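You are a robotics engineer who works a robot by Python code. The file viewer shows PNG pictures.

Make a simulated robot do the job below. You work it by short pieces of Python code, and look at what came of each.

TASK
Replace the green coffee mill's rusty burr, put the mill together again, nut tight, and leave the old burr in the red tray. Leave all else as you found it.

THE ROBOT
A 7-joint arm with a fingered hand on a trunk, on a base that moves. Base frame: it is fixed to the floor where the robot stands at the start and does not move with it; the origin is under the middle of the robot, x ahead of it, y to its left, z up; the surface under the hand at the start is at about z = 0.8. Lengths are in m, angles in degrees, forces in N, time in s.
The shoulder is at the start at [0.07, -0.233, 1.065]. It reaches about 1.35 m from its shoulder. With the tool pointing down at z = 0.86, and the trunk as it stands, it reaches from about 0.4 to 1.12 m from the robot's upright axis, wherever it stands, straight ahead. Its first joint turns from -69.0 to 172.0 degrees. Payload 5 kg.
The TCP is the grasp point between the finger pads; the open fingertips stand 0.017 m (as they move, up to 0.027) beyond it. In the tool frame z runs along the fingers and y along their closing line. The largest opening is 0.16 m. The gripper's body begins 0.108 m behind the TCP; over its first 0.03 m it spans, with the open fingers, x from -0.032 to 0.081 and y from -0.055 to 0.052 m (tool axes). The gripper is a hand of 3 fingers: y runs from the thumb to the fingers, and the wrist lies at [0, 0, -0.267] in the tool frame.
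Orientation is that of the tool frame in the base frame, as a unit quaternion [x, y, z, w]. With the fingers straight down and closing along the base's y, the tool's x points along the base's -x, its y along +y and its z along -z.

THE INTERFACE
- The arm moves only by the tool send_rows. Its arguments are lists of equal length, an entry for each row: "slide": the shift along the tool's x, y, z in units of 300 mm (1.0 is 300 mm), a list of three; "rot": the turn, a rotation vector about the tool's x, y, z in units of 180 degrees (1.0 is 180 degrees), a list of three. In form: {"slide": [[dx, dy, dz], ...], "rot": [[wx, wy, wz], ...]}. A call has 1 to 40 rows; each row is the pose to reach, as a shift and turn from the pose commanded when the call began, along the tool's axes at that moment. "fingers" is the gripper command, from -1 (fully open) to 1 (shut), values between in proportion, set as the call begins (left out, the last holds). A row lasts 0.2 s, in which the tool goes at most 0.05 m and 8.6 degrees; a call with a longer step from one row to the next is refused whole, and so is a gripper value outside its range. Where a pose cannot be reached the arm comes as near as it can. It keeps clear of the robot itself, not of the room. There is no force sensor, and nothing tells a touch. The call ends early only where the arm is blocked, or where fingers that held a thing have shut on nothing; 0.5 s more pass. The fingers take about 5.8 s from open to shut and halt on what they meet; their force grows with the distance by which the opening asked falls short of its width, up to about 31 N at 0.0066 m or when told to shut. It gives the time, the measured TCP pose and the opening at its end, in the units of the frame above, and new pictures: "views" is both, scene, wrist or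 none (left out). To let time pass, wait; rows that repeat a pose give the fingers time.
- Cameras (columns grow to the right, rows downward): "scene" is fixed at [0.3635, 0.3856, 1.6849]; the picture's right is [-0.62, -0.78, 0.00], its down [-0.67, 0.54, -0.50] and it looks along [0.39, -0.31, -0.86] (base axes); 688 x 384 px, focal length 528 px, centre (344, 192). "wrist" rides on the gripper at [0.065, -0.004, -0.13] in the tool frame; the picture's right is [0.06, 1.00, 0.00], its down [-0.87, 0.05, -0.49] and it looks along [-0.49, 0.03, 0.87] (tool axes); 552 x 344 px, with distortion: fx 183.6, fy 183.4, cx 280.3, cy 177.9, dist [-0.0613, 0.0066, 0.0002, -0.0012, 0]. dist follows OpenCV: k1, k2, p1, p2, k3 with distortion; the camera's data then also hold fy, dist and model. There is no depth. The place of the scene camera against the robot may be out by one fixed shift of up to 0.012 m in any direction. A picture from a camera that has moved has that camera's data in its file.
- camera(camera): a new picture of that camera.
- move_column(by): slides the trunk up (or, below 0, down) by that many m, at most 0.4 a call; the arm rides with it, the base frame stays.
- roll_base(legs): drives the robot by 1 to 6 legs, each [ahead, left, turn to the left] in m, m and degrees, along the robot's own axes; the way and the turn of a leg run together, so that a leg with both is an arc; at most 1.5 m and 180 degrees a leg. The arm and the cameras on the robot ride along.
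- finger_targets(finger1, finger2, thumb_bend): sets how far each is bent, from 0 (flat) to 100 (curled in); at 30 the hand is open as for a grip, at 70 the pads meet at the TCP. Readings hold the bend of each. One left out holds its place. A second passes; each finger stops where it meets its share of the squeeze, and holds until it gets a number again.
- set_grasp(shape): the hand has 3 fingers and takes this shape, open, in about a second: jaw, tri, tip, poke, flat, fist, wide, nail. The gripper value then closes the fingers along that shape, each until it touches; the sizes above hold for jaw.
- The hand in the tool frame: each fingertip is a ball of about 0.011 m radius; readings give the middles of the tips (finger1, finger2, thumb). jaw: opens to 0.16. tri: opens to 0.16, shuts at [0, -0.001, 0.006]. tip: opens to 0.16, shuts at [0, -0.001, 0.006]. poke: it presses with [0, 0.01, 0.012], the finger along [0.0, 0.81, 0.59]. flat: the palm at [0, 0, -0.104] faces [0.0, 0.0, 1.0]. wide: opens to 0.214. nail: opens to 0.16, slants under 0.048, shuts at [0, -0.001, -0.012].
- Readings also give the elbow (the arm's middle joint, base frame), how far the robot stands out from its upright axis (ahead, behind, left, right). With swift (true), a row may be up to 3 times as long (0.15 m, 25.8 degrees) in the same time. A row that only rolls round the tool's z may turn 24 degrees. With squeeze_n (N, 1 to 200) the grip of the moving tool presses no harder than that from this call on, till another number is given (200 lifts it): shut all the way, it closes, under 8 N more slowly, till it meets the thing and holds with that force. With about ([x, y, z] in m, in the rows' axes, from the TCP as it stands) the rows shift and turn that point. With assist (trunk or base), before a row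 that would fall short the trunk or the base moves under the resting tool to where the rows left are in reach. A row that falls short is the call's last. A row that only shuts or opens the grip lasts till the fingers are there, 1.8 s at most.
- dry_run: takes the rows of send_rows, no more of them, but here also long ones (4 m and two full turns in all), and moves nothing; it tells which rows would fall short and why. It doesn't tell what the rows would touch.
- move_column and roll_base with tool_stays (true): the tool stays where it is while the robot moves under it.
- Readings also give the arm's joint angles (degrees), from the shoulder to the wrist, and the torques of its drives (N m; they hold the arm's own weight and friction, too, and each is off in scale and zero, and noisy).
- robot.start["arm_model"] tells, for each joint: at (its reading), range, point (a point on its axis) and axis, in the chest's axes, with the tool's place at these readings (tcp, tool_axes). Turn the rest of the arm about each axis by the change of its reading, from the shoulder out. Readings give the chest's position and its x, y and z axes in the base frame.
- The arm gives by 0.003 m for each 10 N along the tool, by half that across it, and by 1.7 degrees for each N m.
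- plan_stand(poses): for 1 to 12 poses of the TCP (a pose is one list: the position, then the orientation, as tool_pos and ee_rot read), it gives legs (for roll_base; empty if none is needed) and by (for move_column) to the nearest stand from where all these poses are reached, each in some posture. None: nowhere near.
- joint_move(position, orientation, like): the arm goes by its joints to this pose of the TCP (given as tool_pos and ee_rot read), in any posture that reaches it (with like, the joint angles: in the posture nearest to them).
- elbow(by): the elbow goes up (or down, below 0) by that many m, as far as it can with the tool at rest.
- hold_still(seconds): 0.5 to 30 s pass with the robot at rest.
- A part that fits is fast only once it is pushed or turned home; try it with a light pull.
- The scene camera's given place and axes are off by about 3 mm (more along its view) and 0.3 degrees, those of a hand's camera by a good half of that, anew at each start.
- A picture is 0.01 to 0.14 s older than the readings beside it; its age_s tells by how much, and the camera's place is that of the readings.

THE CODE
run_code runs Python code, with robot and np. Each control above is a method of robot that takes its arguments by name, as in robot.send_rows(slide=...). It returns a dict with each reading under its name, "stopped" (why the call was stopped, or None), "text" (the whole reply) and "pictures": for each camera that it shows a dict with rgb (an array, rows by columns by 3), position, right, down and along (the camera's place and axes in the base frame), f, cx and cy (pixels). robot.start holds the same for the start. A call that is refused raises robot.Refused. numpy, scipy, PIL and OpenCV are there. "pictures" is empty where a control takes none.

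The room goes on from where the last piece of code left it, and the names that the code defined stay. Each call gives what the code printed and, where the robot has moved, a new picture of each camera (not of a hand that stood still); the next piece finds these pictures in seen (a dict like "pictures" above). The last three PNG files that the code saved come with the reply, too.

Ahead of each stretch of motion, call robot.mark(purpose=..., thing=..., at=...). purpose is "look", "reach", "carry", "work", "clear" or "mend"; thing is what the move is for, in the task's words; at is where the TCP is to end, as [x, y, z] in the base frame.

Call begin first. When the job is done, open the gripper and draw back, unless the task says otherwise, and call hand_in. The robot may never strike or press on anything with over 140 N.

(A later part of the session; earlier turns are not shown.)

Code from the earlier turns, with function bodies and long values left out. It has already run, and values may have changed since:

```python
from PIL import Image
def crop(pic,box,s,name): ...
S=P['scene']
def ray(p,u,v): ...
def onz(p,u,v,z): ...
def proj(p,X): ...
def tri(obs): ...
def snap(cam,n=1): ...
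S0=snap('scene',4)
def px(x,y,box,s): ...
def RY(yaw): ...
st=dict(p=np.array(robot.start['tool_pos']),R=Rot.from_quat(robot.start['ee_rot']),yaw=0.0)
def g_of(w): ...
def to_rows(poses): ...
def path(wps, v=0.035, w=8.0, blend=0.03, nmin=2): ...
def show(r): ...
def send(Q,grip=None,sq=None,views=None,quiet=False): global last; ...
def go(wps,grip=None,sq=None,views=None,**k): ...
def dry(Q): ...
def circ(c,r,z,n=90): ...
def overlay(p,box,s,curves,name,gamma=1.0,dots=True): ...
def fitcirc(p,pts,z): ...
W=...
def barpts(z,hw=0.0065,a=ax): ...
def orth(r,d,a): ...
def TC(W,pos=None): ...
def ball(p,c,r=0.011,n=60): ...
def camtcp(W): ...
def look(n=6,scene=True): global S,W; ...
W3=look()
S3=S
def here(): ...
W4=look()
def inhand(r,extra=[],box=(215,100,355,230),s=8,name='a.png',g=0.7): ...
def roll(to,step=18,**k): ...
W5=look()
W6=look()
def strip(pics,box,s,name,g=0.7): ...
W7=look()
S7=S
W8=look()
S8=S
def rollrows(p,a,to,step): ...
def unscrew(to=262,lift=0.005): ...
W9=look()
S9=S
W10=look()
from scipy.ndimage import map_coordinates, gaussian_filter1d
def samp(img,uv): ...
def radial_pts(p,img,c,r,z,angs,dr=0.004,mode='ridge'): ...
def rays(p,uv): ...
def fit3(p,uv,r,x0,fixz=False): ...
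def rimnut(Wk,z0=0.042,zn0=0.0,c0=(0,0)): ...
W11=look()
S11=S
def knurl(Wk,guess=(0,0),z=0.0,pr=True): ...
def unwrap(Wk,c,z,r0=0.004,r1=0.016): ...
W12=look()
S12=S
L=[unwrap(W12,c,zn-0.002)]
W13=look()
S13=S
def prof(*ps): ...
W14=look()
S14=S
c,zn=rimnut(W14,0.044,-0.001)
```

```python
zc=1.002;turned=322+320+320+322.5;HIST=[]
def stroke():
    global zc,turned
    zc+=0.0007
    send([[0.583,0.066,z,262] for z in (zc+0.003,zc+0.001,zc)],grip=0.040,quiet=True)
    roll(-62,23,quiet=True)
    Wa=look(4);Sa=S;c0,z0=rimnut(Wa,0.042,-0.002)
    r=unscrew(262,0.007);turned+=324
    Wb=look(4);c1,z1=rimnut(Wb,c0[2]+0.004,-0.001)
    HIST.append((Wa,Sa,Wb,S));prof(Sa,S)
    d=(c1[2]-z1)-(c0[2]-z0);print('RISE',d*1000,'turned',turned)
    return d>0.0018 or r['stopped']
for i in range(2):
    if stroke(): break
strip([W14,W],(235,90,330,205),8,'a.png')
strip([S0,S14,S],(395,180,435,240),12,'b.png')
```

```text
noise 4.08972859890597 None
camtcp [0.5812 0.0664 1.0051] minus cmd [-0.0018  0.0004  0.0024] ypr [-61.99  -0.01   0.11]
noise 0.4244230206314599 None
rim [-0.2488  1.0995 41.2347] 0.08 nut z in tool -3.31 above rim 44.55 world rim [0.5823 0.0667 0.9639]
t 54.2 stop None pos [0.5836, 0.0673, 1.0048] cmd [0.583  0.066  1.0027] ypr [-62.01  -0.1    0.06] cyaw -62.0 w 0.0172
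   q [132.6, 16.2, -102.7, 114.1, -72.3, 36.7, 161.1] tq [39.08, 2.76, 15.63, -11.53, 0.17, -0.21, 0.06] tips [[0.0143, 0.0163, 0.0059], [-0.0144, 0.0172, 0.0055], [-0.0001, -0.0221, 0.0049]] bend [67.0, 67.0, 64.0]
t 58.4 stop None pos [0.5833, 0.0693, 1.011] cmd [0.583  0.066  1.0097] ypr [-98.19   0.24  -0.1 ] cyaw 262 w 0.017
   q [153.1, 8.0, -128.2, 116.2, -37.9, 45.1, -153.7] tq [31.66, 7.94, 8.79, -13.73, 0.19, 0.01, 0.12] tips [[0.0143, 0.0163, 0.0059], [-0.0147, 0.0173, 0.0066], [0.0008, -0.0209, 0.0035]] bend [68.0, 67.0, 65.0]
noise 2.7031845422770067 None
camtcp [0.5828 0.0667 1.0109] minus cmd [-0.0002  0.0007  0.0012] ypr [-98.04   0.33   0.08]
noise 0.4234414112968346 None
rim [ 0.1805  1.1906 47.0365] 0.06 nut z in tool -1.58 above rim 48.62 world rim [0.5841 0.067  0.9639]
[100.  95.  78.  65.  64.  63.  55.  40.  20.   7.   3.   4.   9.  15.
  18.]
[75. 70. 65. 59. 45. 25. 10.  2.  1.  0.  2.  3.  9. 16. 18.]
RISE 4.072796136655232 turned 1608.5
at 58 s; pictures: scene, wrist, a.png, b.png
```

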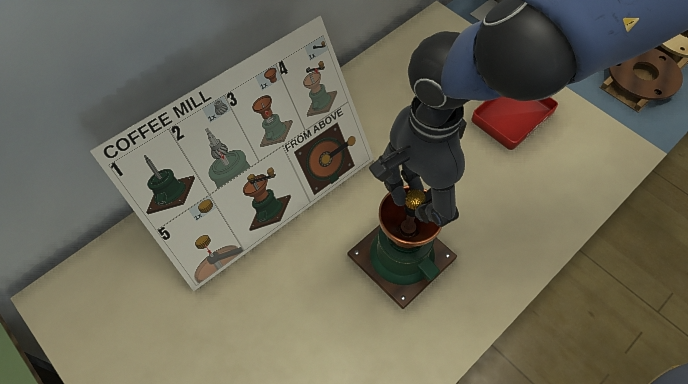

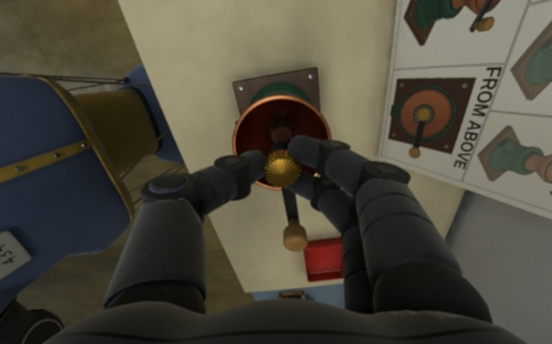

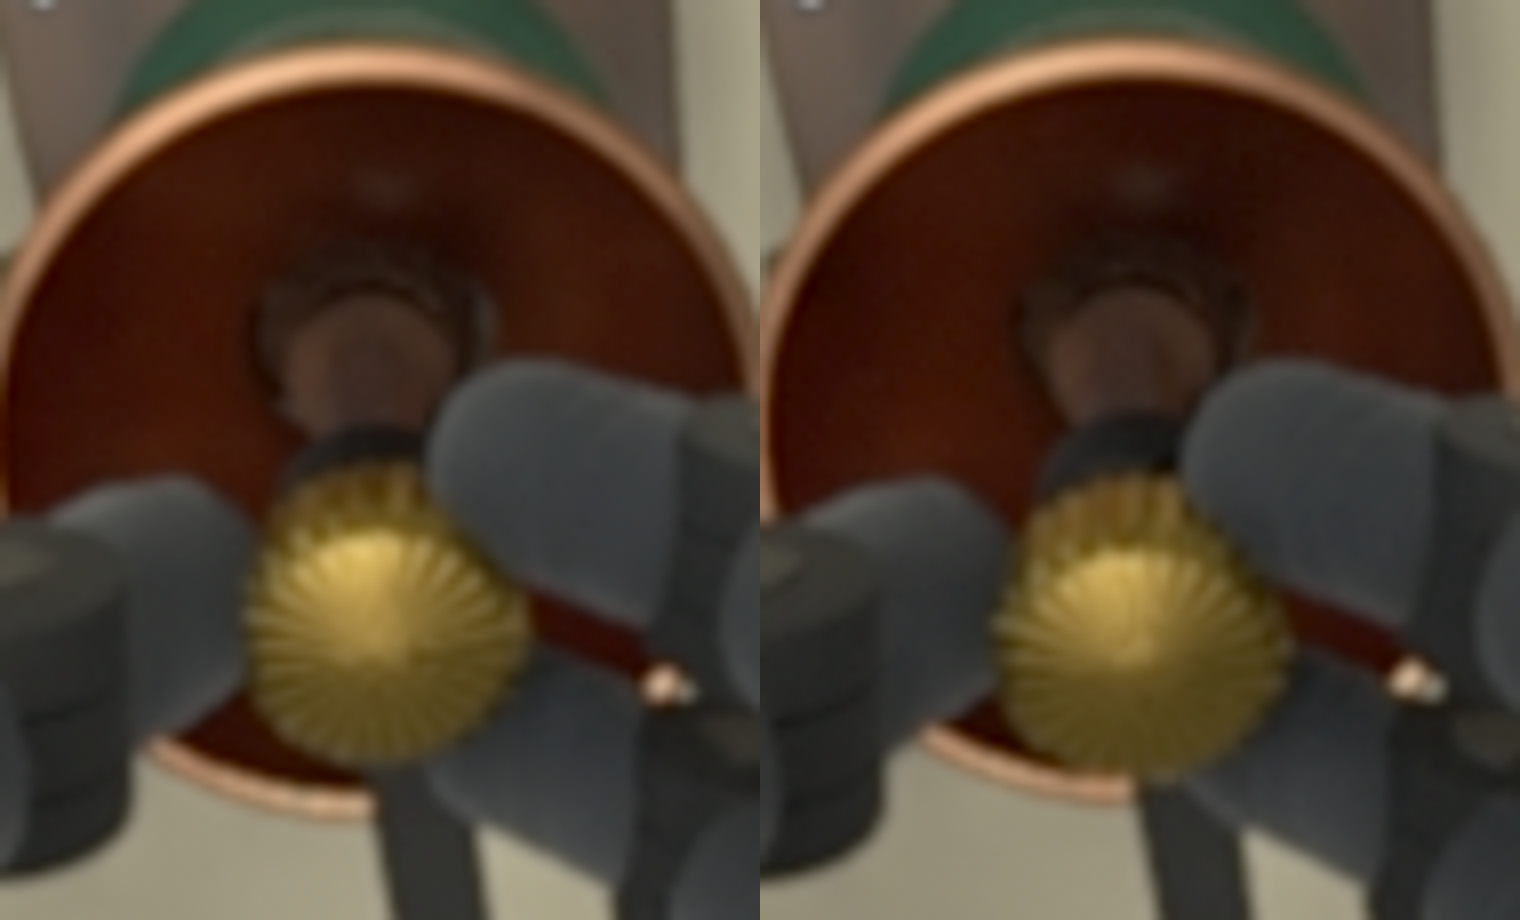

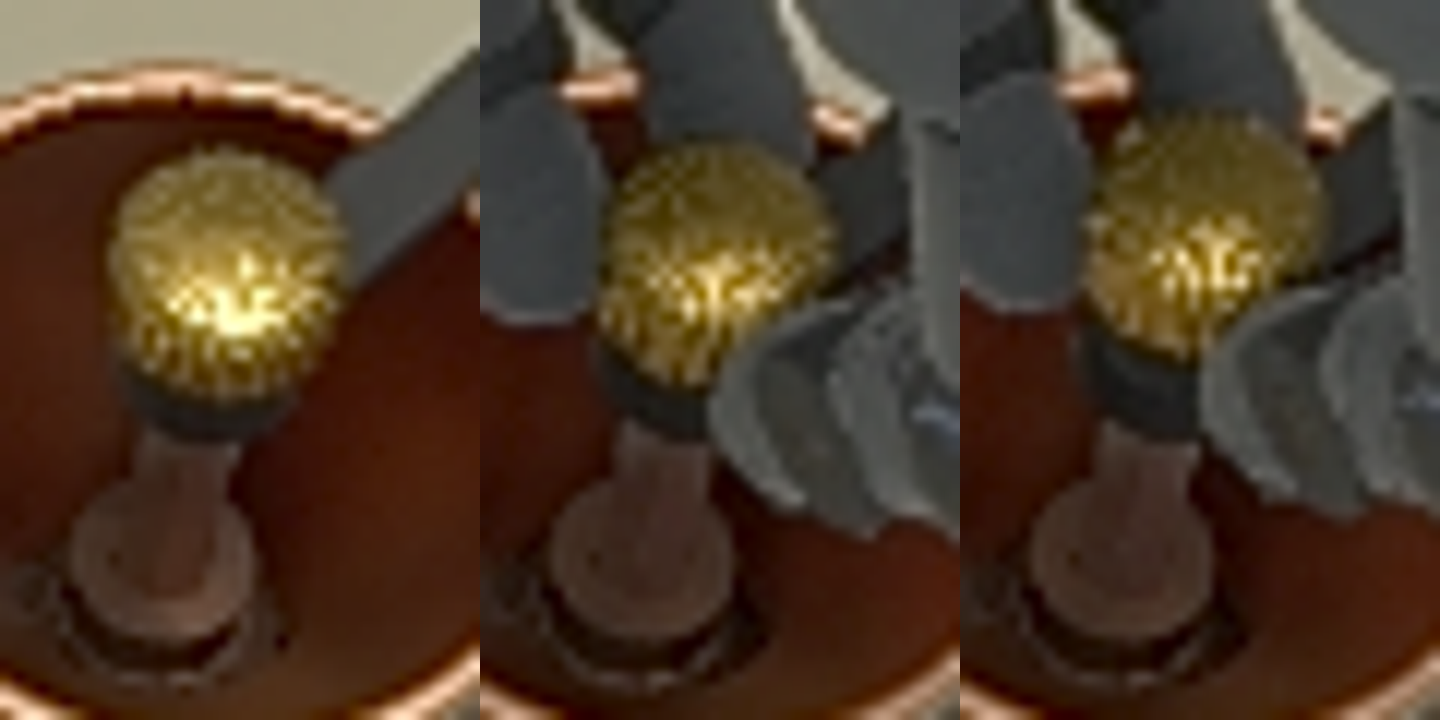

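```python
W15=W;S15=S;r15=last
robot.mark(purpose='carry',thing='nut',at=[0.48,-0.10,0.818])
Q=path([(0.583,0.066,1.045,262),(0.53,-0.02,1.05,205),(0.48,-0.10,1.0,150),(0.48,-0.10,0.84,100)],v=0.025,w=8.3,blend=0.02)
print(len(Q));print(np.array(Q)[:5]);dry(Q)
r=send(Q)
W16=look();S16=S;r16=r
crop(S,(370,150,470,260),10,'b.png')
inhand(r,[circ([0,0.001],0.015,-0.0016)])
```

```text
23
[[  0.583    0.066    1.0196 262.    ]
 [  0.582    0.0643   1.0375 260.9037]
 [  0.5767   0.0558   1.0456 255.2131]
 [  0.569    0.0434   1.0463 246.988 ]
 [  0.5614   0.0309   1.047  238.7629]]
every row is in reach
fingertips at the last pose, as now bent (base frame): [[0.468, -0.116, 0.836], [0.462, -0.086, 0.835], [0.502, -0.094, 0.838]]
t 63.4 stop None pos [0.4796, -0.0977, 0.8408] cmd [ 0.48 -0.1   0.84] ypr [99.98  0.06  0.25] cyaw 100.0 w 0.0172
   q [135.8, 28.1, -121.8, 140.9, -55.2, 19.8, 7.4] tq [34.26, -5.32, 12.5, -7.26, 0.04, -0.14, 0.01] tips [[0.0153, 0.0143, 0.0054], [-0.0147, 0.0173, 0.0066], [0.0, -0.0225, 0.0034]] bend [68.0, 67.0, 65.0]
noise 2.3884444479268834 None
camtcp [ 0.4798 -0.1005  0.8413] minus cmd [-0.0002 -0.0005  0.0013] ypr [100.01   0.17   0.31]
noise 0.42348683280846255 None
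at 63 s; pictures: scene, wrist, b.png, a.png
```

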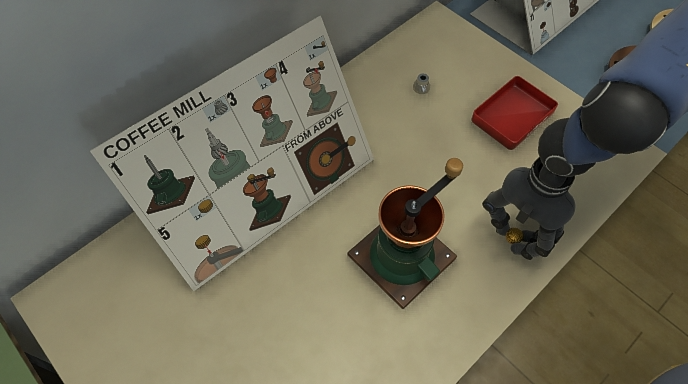

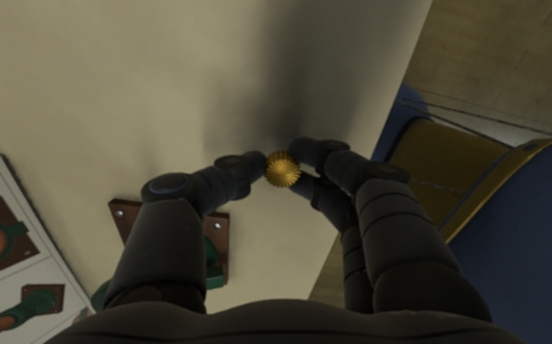

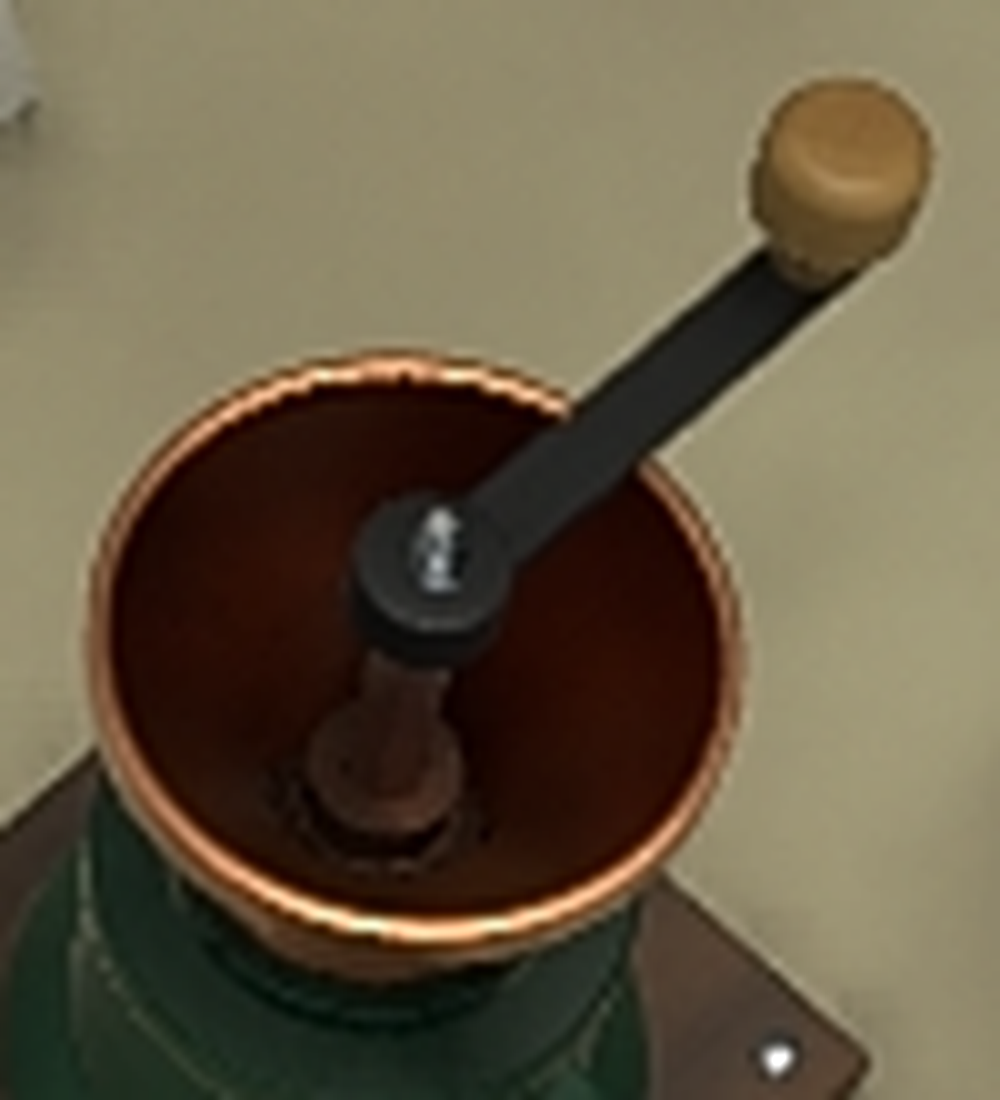

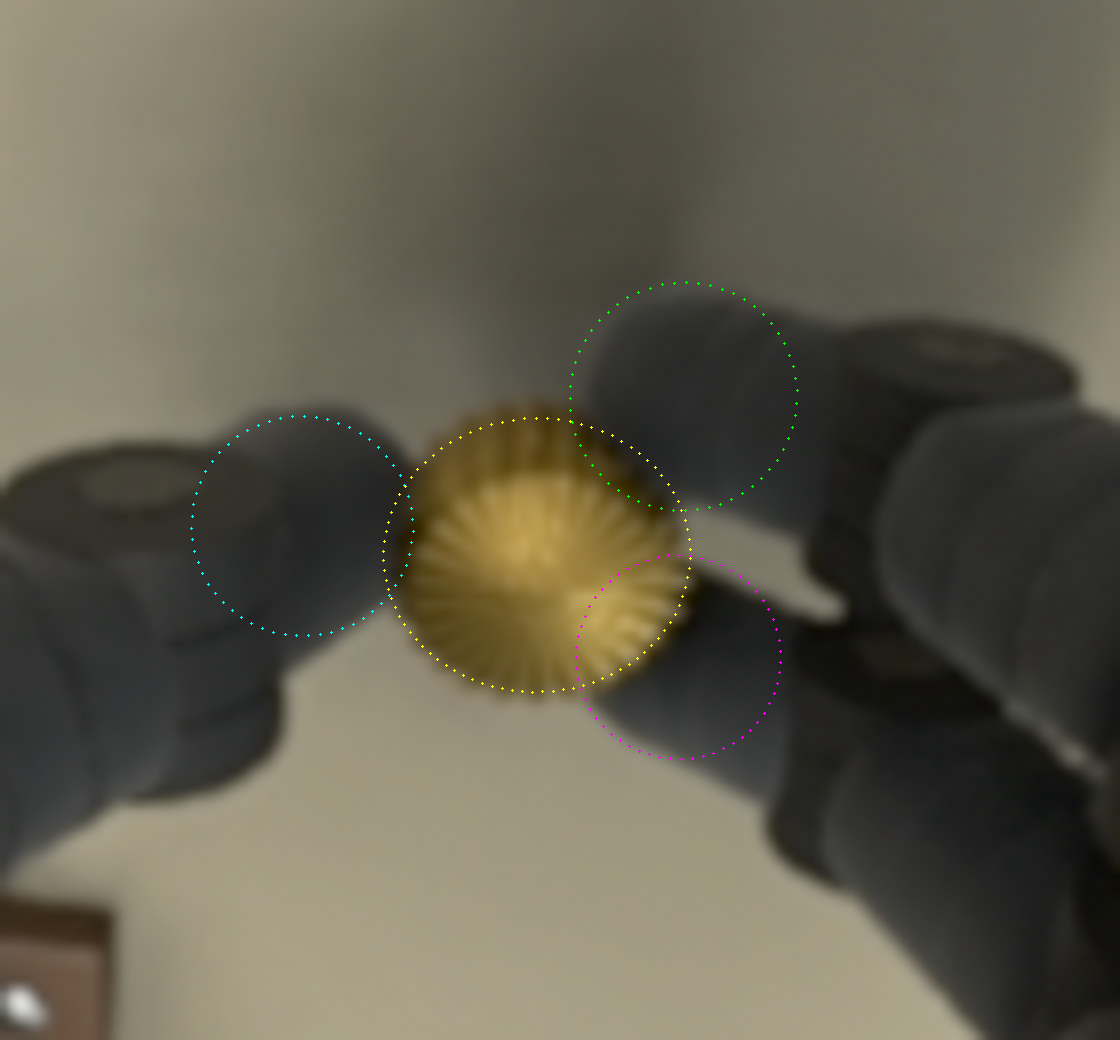

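```python
overlay(W16,(100,190,240,295),10,[],'a.png',0.7)
crop(S16,(475,190,575,270),11,'b.png')
for z in (0.808,0.81,0.812,0.814): print(z,onz(W16,*px(22,1003,(215,100),8),z),onz(W16,*px(50,942,(215,100),8),z))
for z in (0.796,0.798,0.80,0.802,0.804): print(z,onz(W16,*px(50,902,(215,100),8),z))
```

```text
0.808 [0.5319 0.0065 0.808 ] [ 0.5286 -0.0067  0.808 ]
0.81 [0.5314 0.0044 0.81  ] [ 0.5282 -0.0087  0.81  ]
0.812 [0.531  0.0023 0.812 ] [ 0.5278 -0.0106  0.812 ]
0.814 [0.5305 0.0003 0.814 ] [ 0.5274 -0.0125  0.814 ]
0.796 [ 0.5316 -0.0034  0.796 ]
0.798 [ 0.5312 -0.0053  0.798 ]
0.8 [ 0.5308 -0.0071  0.8   ]
0.802 [ 0.5304 -0.0089  0.802 ]
0.804 [ 0.53   -0.0107  0.804 ]
at 63 s; pictures: a.png, b.png
```

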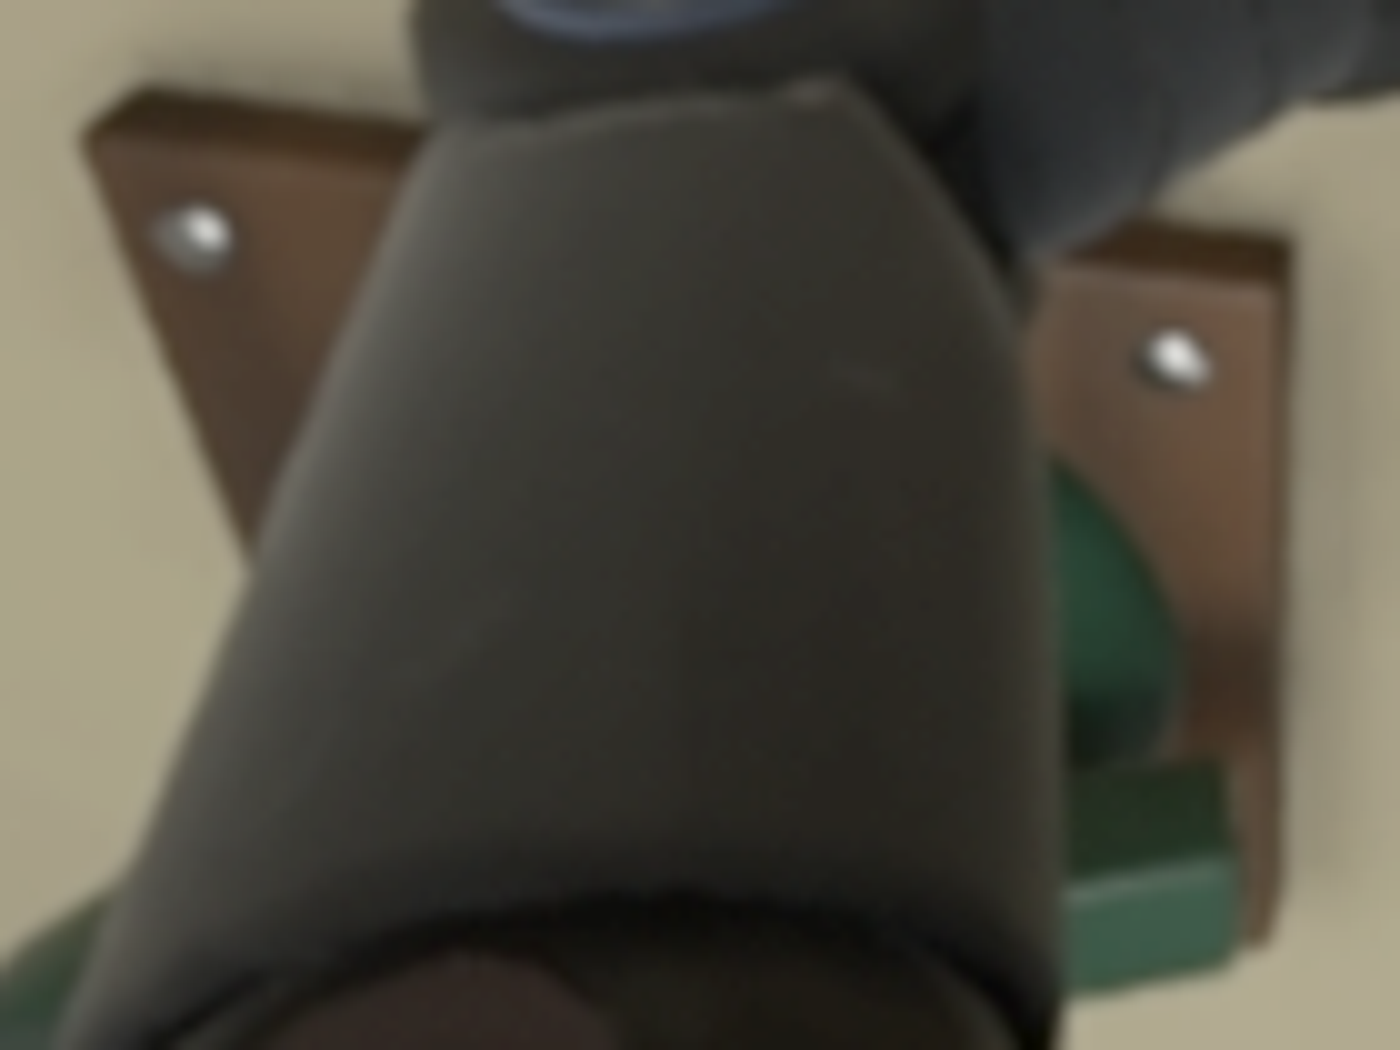

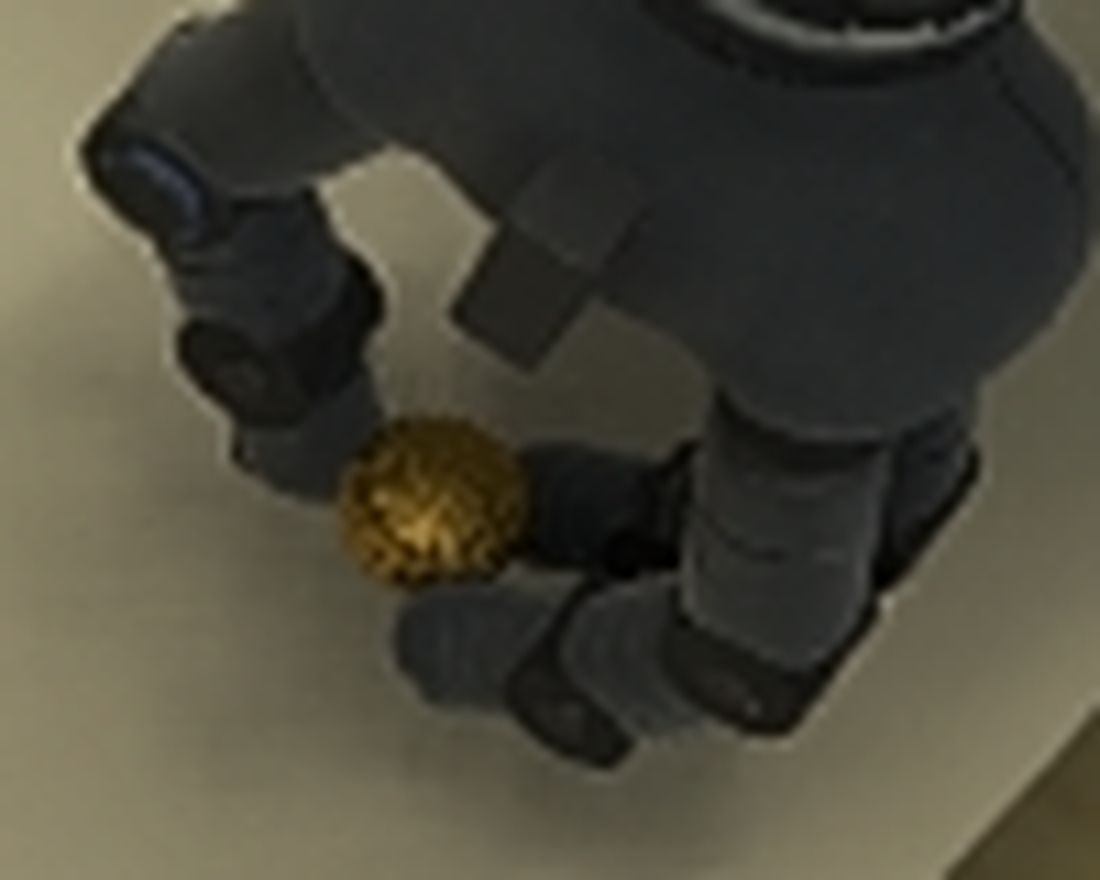

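```python
r=go([(0.48,-0.10,0.8155,100)],v=0.01)
W17=look();S17=S
robot.mark(purpose='clear',thing='nut',at=[0.48,-0.10,0.8155])
r=send([here()],grip=0.042)
W18=look();S18=S;r18=r
strip([W16,W17,W18],(245,125,325,205),7,'a.png')
strip([S17,S18],(485,210,545,270),12,'b.png')
```

```text
t 64.5 stop None pos [0.4792, -0.0983, 0.8176] cmd [ 0.48   -0.1     0.8155] ypr [100.23  -0.03   0.32] cyaw 100.0 w 0.0172
   q [133.3, 27.7, -122.5, 141.1, -55.2, 16.7, 7.4] tq [34.09, -5.84, 11.14, -6.75, 0.07, -0.14, 0.08] tips [[0.0153, 0.0143, 0.0054], [-0.0154, 0.0178, 0.006], [0.0, -0.0225, 0.0034]] bend [68.0, 67.0, 65.0]
noise 3.9354657497850423 None
camtcp [ 0.4813 -0.1006  0.8186] minus cmd [ 0.0013 -0.0006  0.0031] ypr [100.16   0.03   0.34]
noise 0.42410948603036175 None
t 66.0 stop None pos [0.4794, -0.0983, 0.8175] cmd [ 0.48   -0.1     0.8155] ypr [100.23   0.06   0.25] cyaw 100.0 w 0.0459
   q [133.3, 27.6, -122.6, 141.1, -55.2, 16.7, 7.4] tq [34.18, -4.91, 12.16, -6.41, 0.04, -0.14, 0.08] tips [[0.0154, 0.0305, 0.0062], [-0.0151, 0.0346, 0.0055], [0.0007, -0.0337, 0.0043]] bend [60.0, 58.0, 59.0]
noise 3.9753232618292778 None
camtcp [ 0.4814 -0.1007  0.8185] minus cmd [ 0.0014 -0.0007  0.003 ] ypr [100.15   0.06   0.27]
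noise 0.4229638545704134 None
at 66 s; pictures: scene, wrist, a.png, b.png
```

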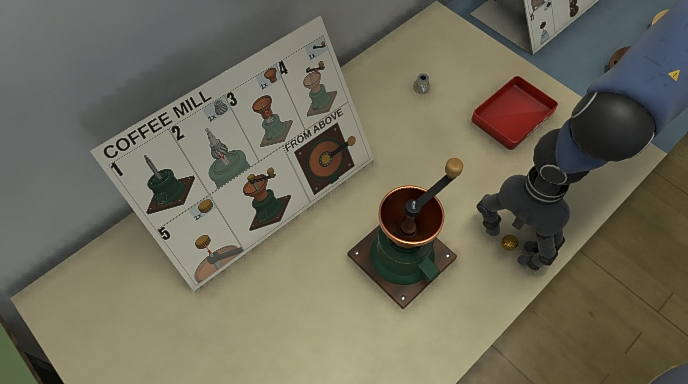

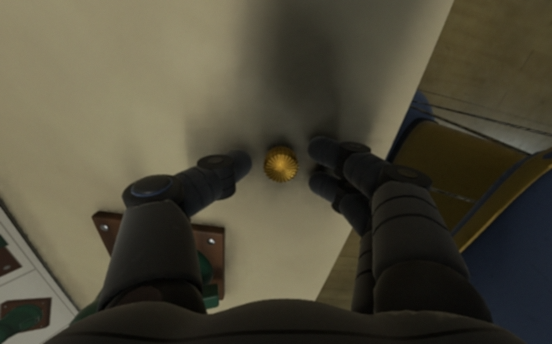

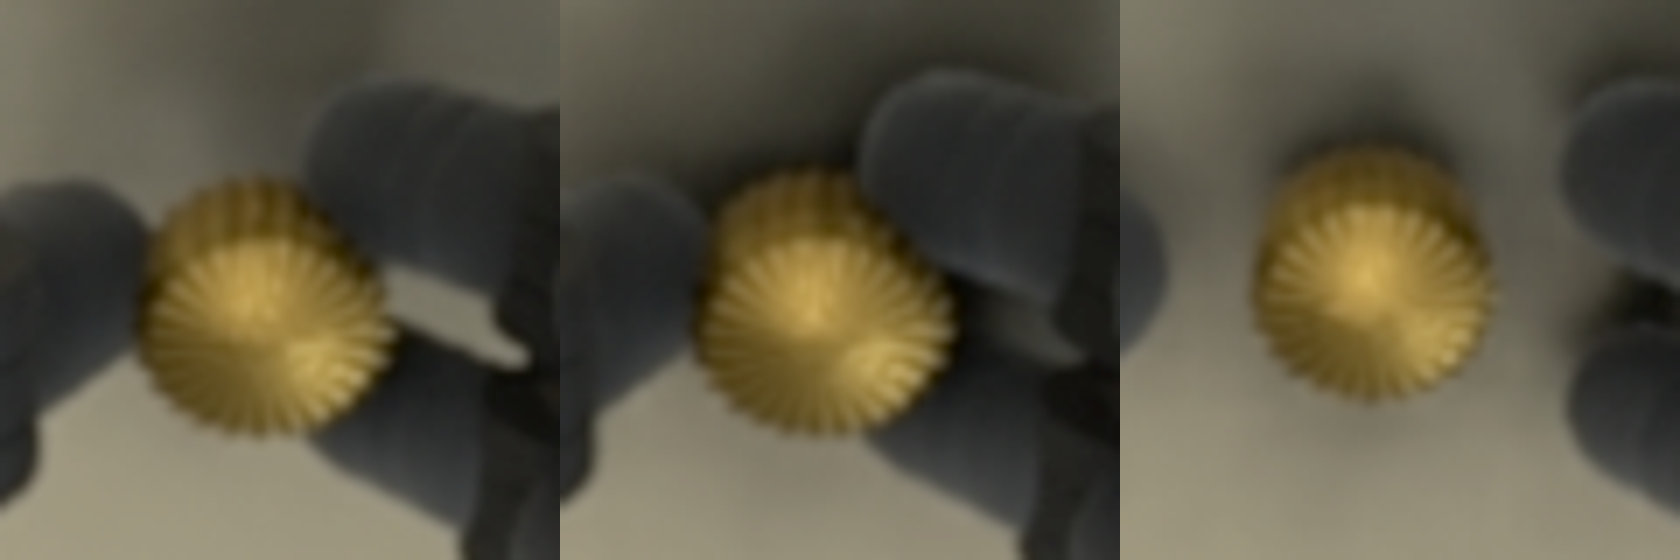

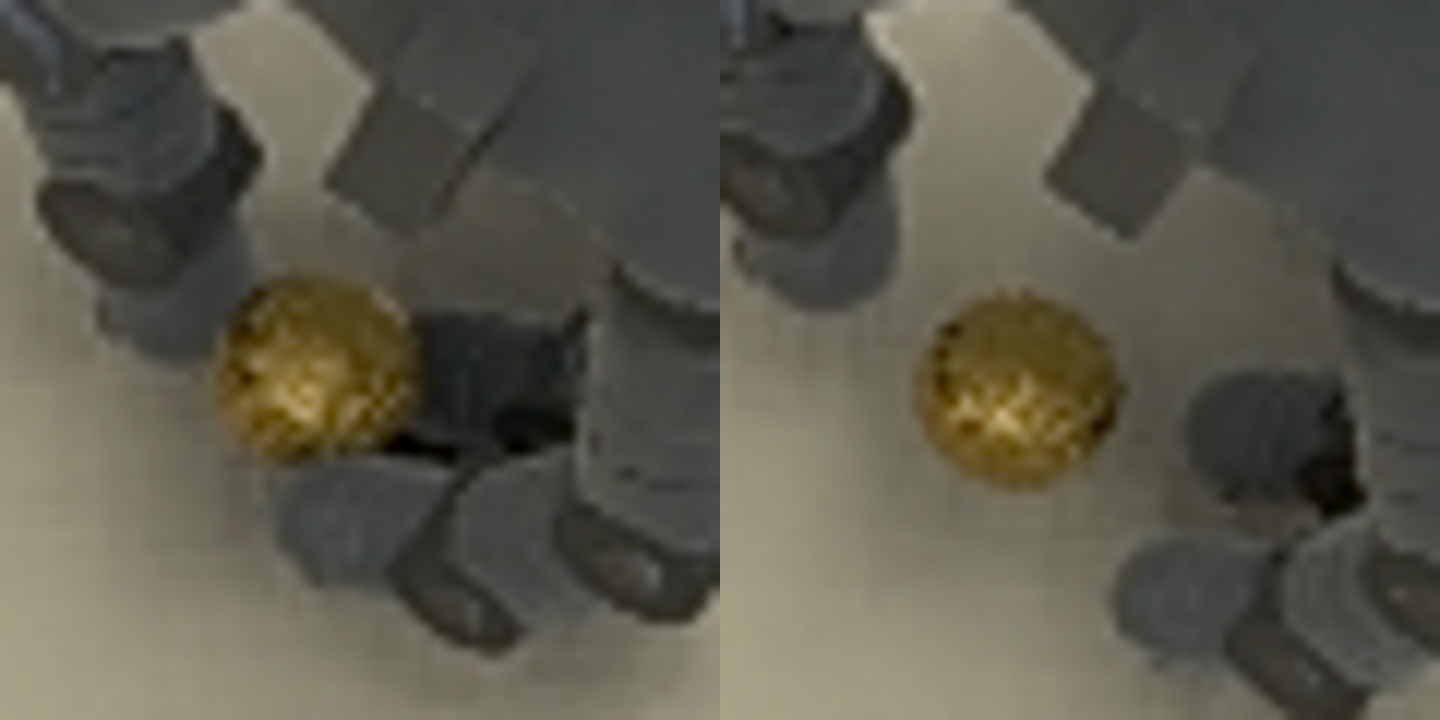

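```python
robot.mark(purpose='reach',thing='crank',at=[0.583,0.066,0.992])
Q=path([(0.48,-0.10,0.86,100),(0.48,-0.10,1.0,30),(0.52,-0.03,1.06,-15),(0.583,0.066,1.055,-58),(0.583,0.066,1.022,-63)],v=0.03,w=8.3,blend=0.025)
print(len(Q));dry(Q)
r=send(Q)
W19=look(8);S19=S;r19=r
c,_=rimnut(W19,0.059)
t=TC(W19);overlay(t,(225,105,325,205),11,[circ(c[:2],0.0125,c[2]-0.025),circ(c[:2],0.0125,c[2]-0.014)],'a.png',0.5)
overlay(S16,(395,175,445,225),20,[],'b.png',0.5)
t=TC(W18);overlay(t,(255,135,305,190),18,[circ([0,0],0.015,0.005),circ([0,0],0.015,0.0175)],'c.png',0.7)
```

```text
24
every row is in reach
fingertips at the last pose, as now bent (base frame): [[0.605, 0.095, 1.018], [0.622, 0.07, 1.018], [0.554, 0.052, 1.019]]
t 71.3 stop None pos [0.5817, 0.0689, 1.0231] cmd [0.583 0.066 1.022] ypr [-63.18   0.22   0.14] cyaw -63.0 w 0.0417
   q [138.7, 15.2, -108.2, 113.9, -65.8, 40.7, 163.1] tq [36.43, 3.06, 13.26, -12.68, 0.15, -0.24, 0.08] tips [[0.0145, 0.0318, 0.0077], [-0.0146, 0.0318, 0.0072], [-0.0005, -0.0327, 0.0049]] bend [59.0, 59.0, 60.0]
noise 3.4035690796748637 None
camtcp [0.5822 0.0667 1.0256] minus cmd [-0.0008  0.0007  0.0036] ypr [-63.05   0.05   0.08]
noise 0.4236130036740956 None
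rim [-0.9489  1.5256 60.6404] 0.06 nut z in tool 0.93 above rim 59.71 world rim [0.5841 0.0667 0.9649]
at 71 s; pictures: scene, wrist, a.png, b.png, c.png
```

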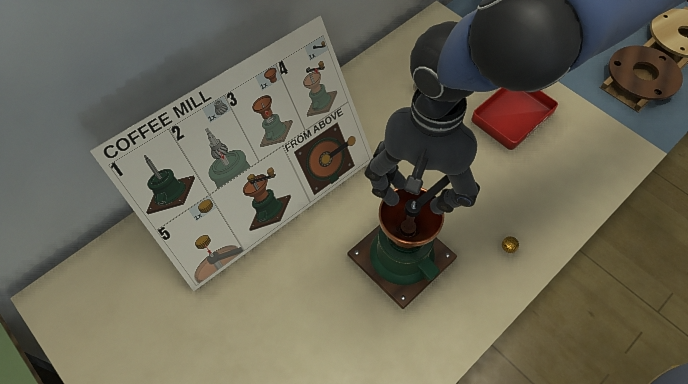

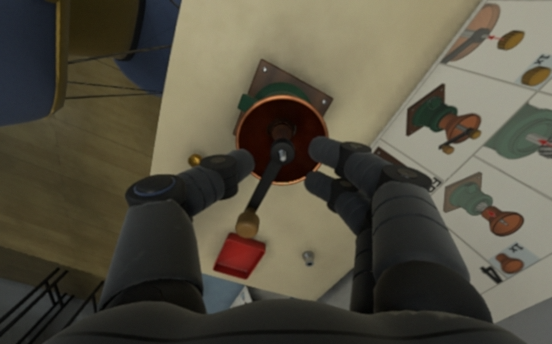

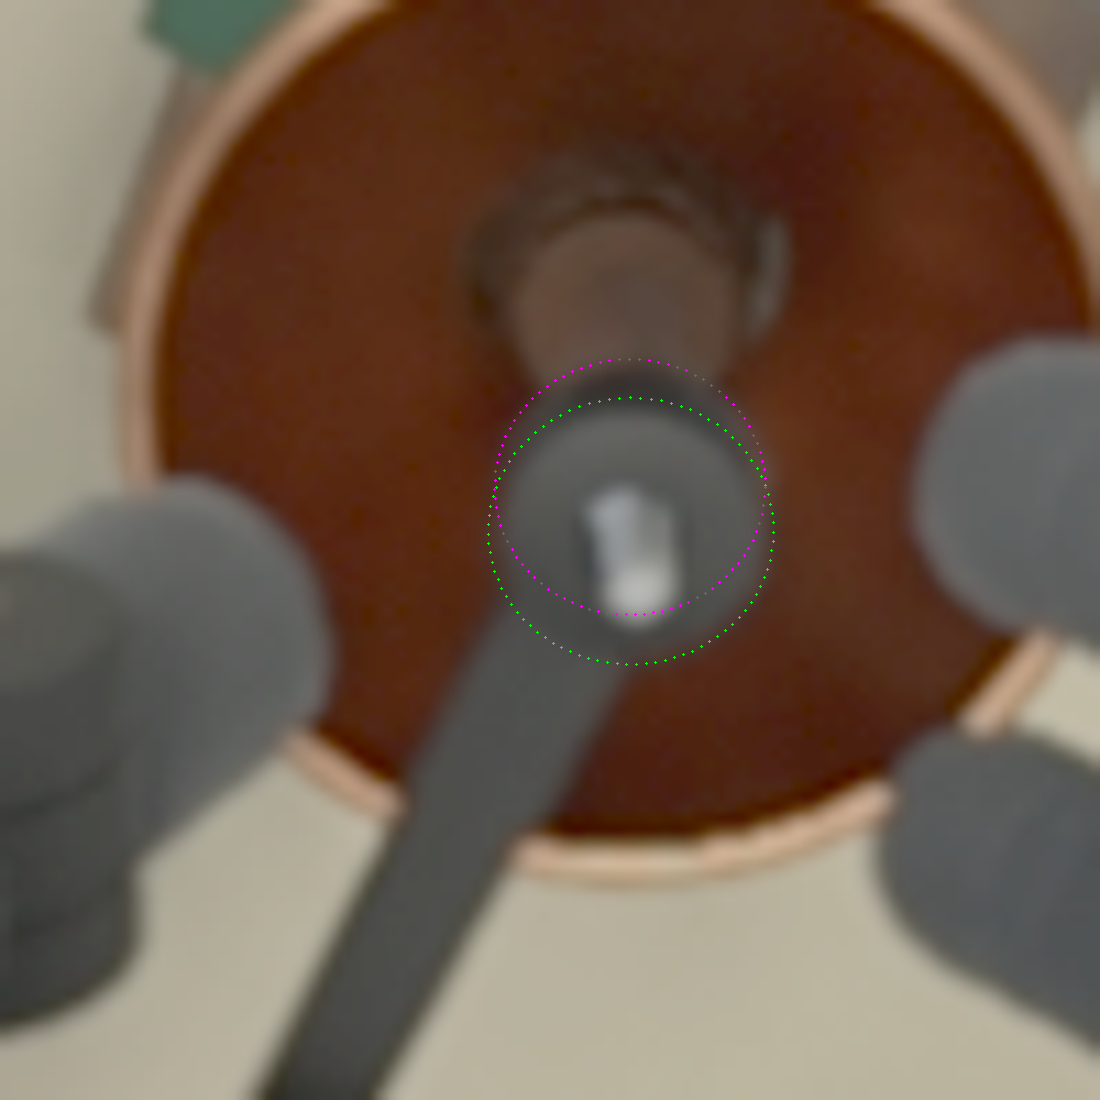

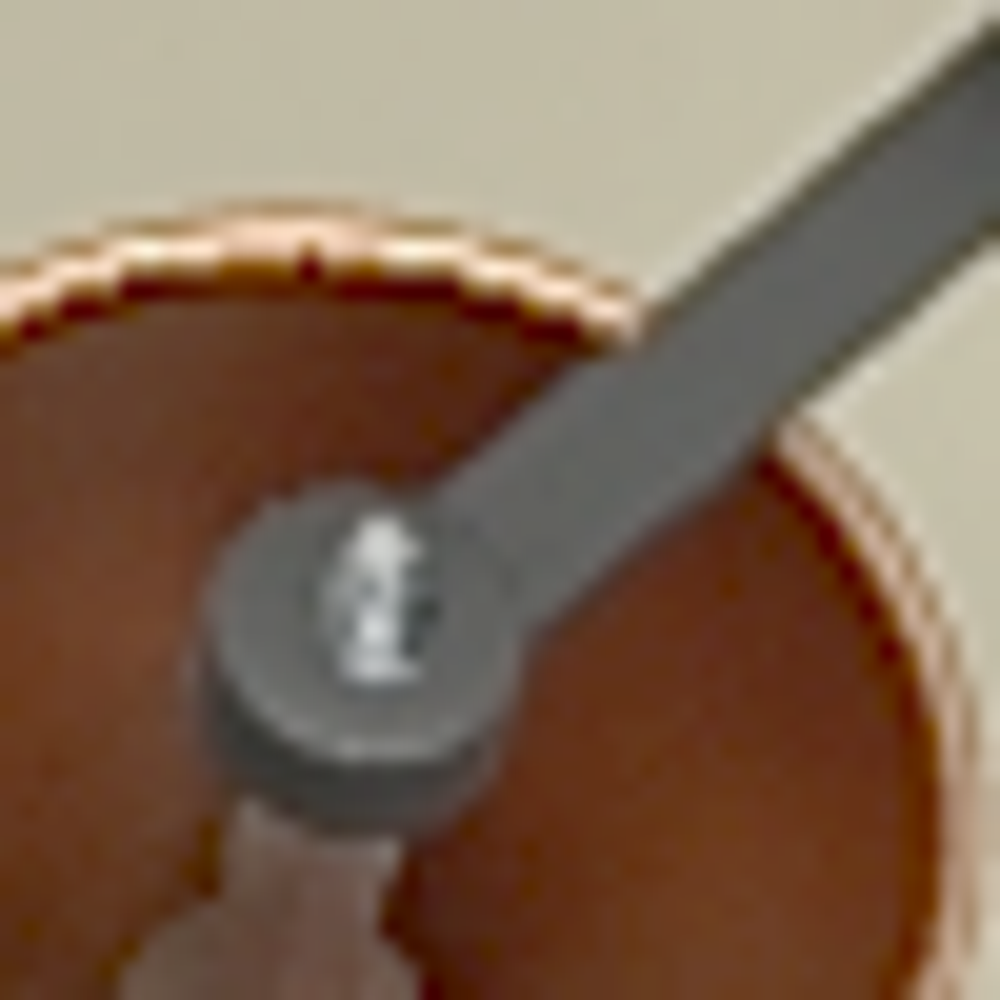

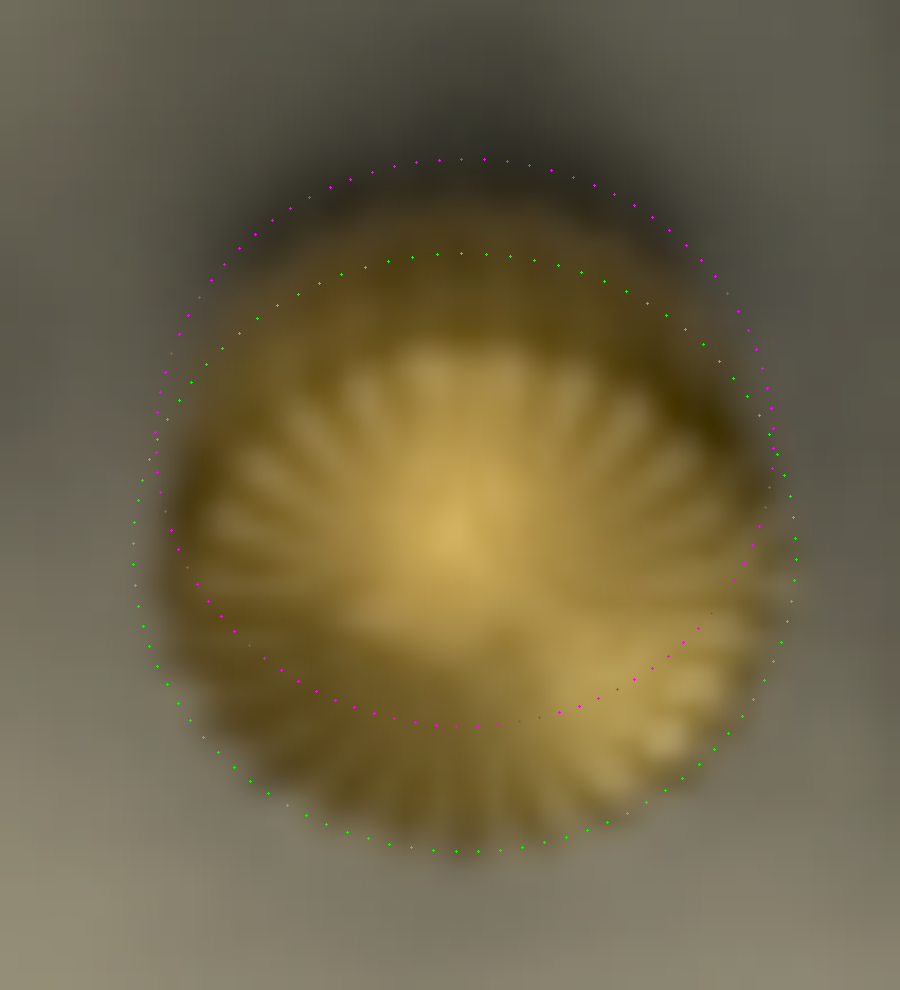

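```python
def rim(Wk,z0,c0=(0,0),angs=np.r_[-105:70:3,150:205:2]):
    t=TC(Wk);im=Wk['rgb'].astype(float);c=[c0[0],c0[1],z0]
    for it in range(2):
        uv=radial_pts(t,im[...,0],c,0.047,c[2],angs,0.004,'rise')
        c,e=fit3(t,uv,0.047,c)
    p,R=camtcp(Wk)
    print('rim',c*1000,round(e*1000,2),len(uv),'world',p+R.apply(c),'cmdframe',st['p']+st['R'].apply(c))
    return c
r=go([(0.5838,0.066,0.988,-63)],v=0.014,grip=0.034)
W20=look();S20=S;r20=r
c=rim(W20,0.027)
inhand(r,[circ(c[:2],0.012,c[2]-0.025),circ(c[:2],0.047,c[2])],g=0.55)
```

```text
t 72.4 stop None pos [0.5836, 0.0686, 0.9904] cmd [0.5838 0.066  0.988 ] ypr [-63.18   0.22   0.14] cyaw -63.0 w 0.0327
   q [136.0, 15.0, -108.5, 115.2, -65.1, 37.4, 164.4] tq [38.73, 4.13, 13.95, -11.29, 0.24, -0.19, 0.02] tips [[0.015, 0.0265, 0.0053], [-0.015, 0.0275, 0.0062], [-0.0001, -0.0295, 0.0047]] bend [62.0, 62.0, 62.0]
noise 2.5984988850053994 None
camtcp [0.584  0.0674 0.9901] minus cmd [0.0002 0.0014 0.0021] ypr [-63.05   0.13   0.06]
noise 0.4237297117248062 None
rim [ 0.0471 -0.6532 25.8611] 0.1 87 world [0.5834 0.0672 0.9642] cmdframe [0.5832 0.0657 0.9621]
at 72 s; pictures: scene, wrist, a.png
```

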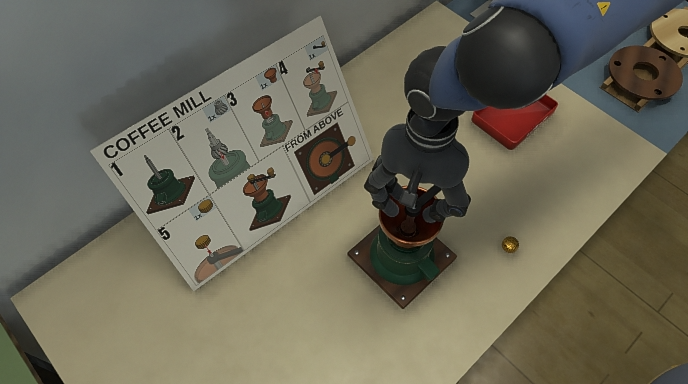

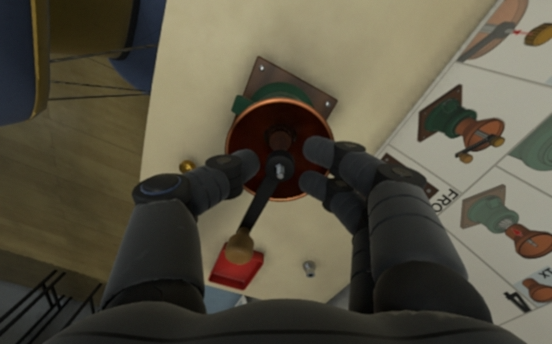

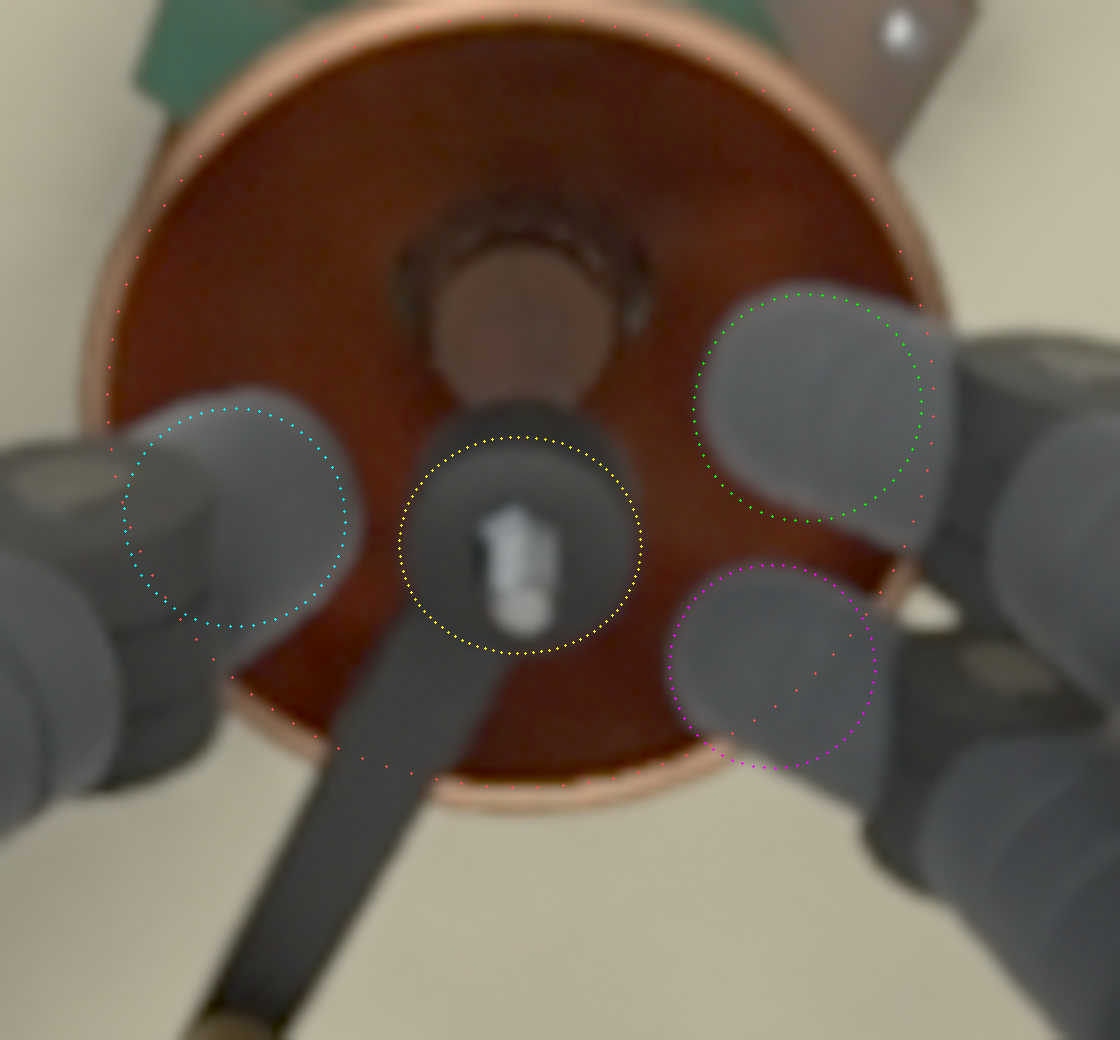

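```python
r=send([here()],grip=0,sq=16)
W21=look();S21=S;r21=r
c=rim(W21,0.026)
inhand(r,[circ(c[:2],0.012,c[2]-0.025)],g=0.55,box=(205,100,355,275),s=6)
strip([W20,W21],(258,145,302,190),16,'b.png',0.5)
```

```text
t 74.3 stop None pos [0.5834, 0.0686, 0.9905] cmd [0.5838 0.066  0.988 ] ypr [-63.18   0.22   0.14] cyaw -63.0 w 0.0112
   q [136.0, 15.1, -108.5, 115.3, -65.0, 37.4, 164.3] tq [39.19, 4.69, 13.32, -13.21, -0.5, -0.64, -0.08] tips [[0.0147, 0.0125, 0.0061], [-0.0147, 0.0152, 0.0053], [0.0, -0.0194, 0.0047]] bend [69.0, 68.0, 65.0]
noise 2.3193591667097575 None
camtcp [0.5838 0.0674 0.9902] minus cmd [-0.      0.0014  0.0022] ypr [-63.02   0.19   0.1 ]
noise 0.42277270570897935 None
rim [-0.152  -0.488  25.9979] 0.1 87 world [0.5834 0.0671 0.9642] cmdframe [0.5834 0.0656 0.962 ]
at 74 s; pictures: scene, wrist, a.png, b.png
```

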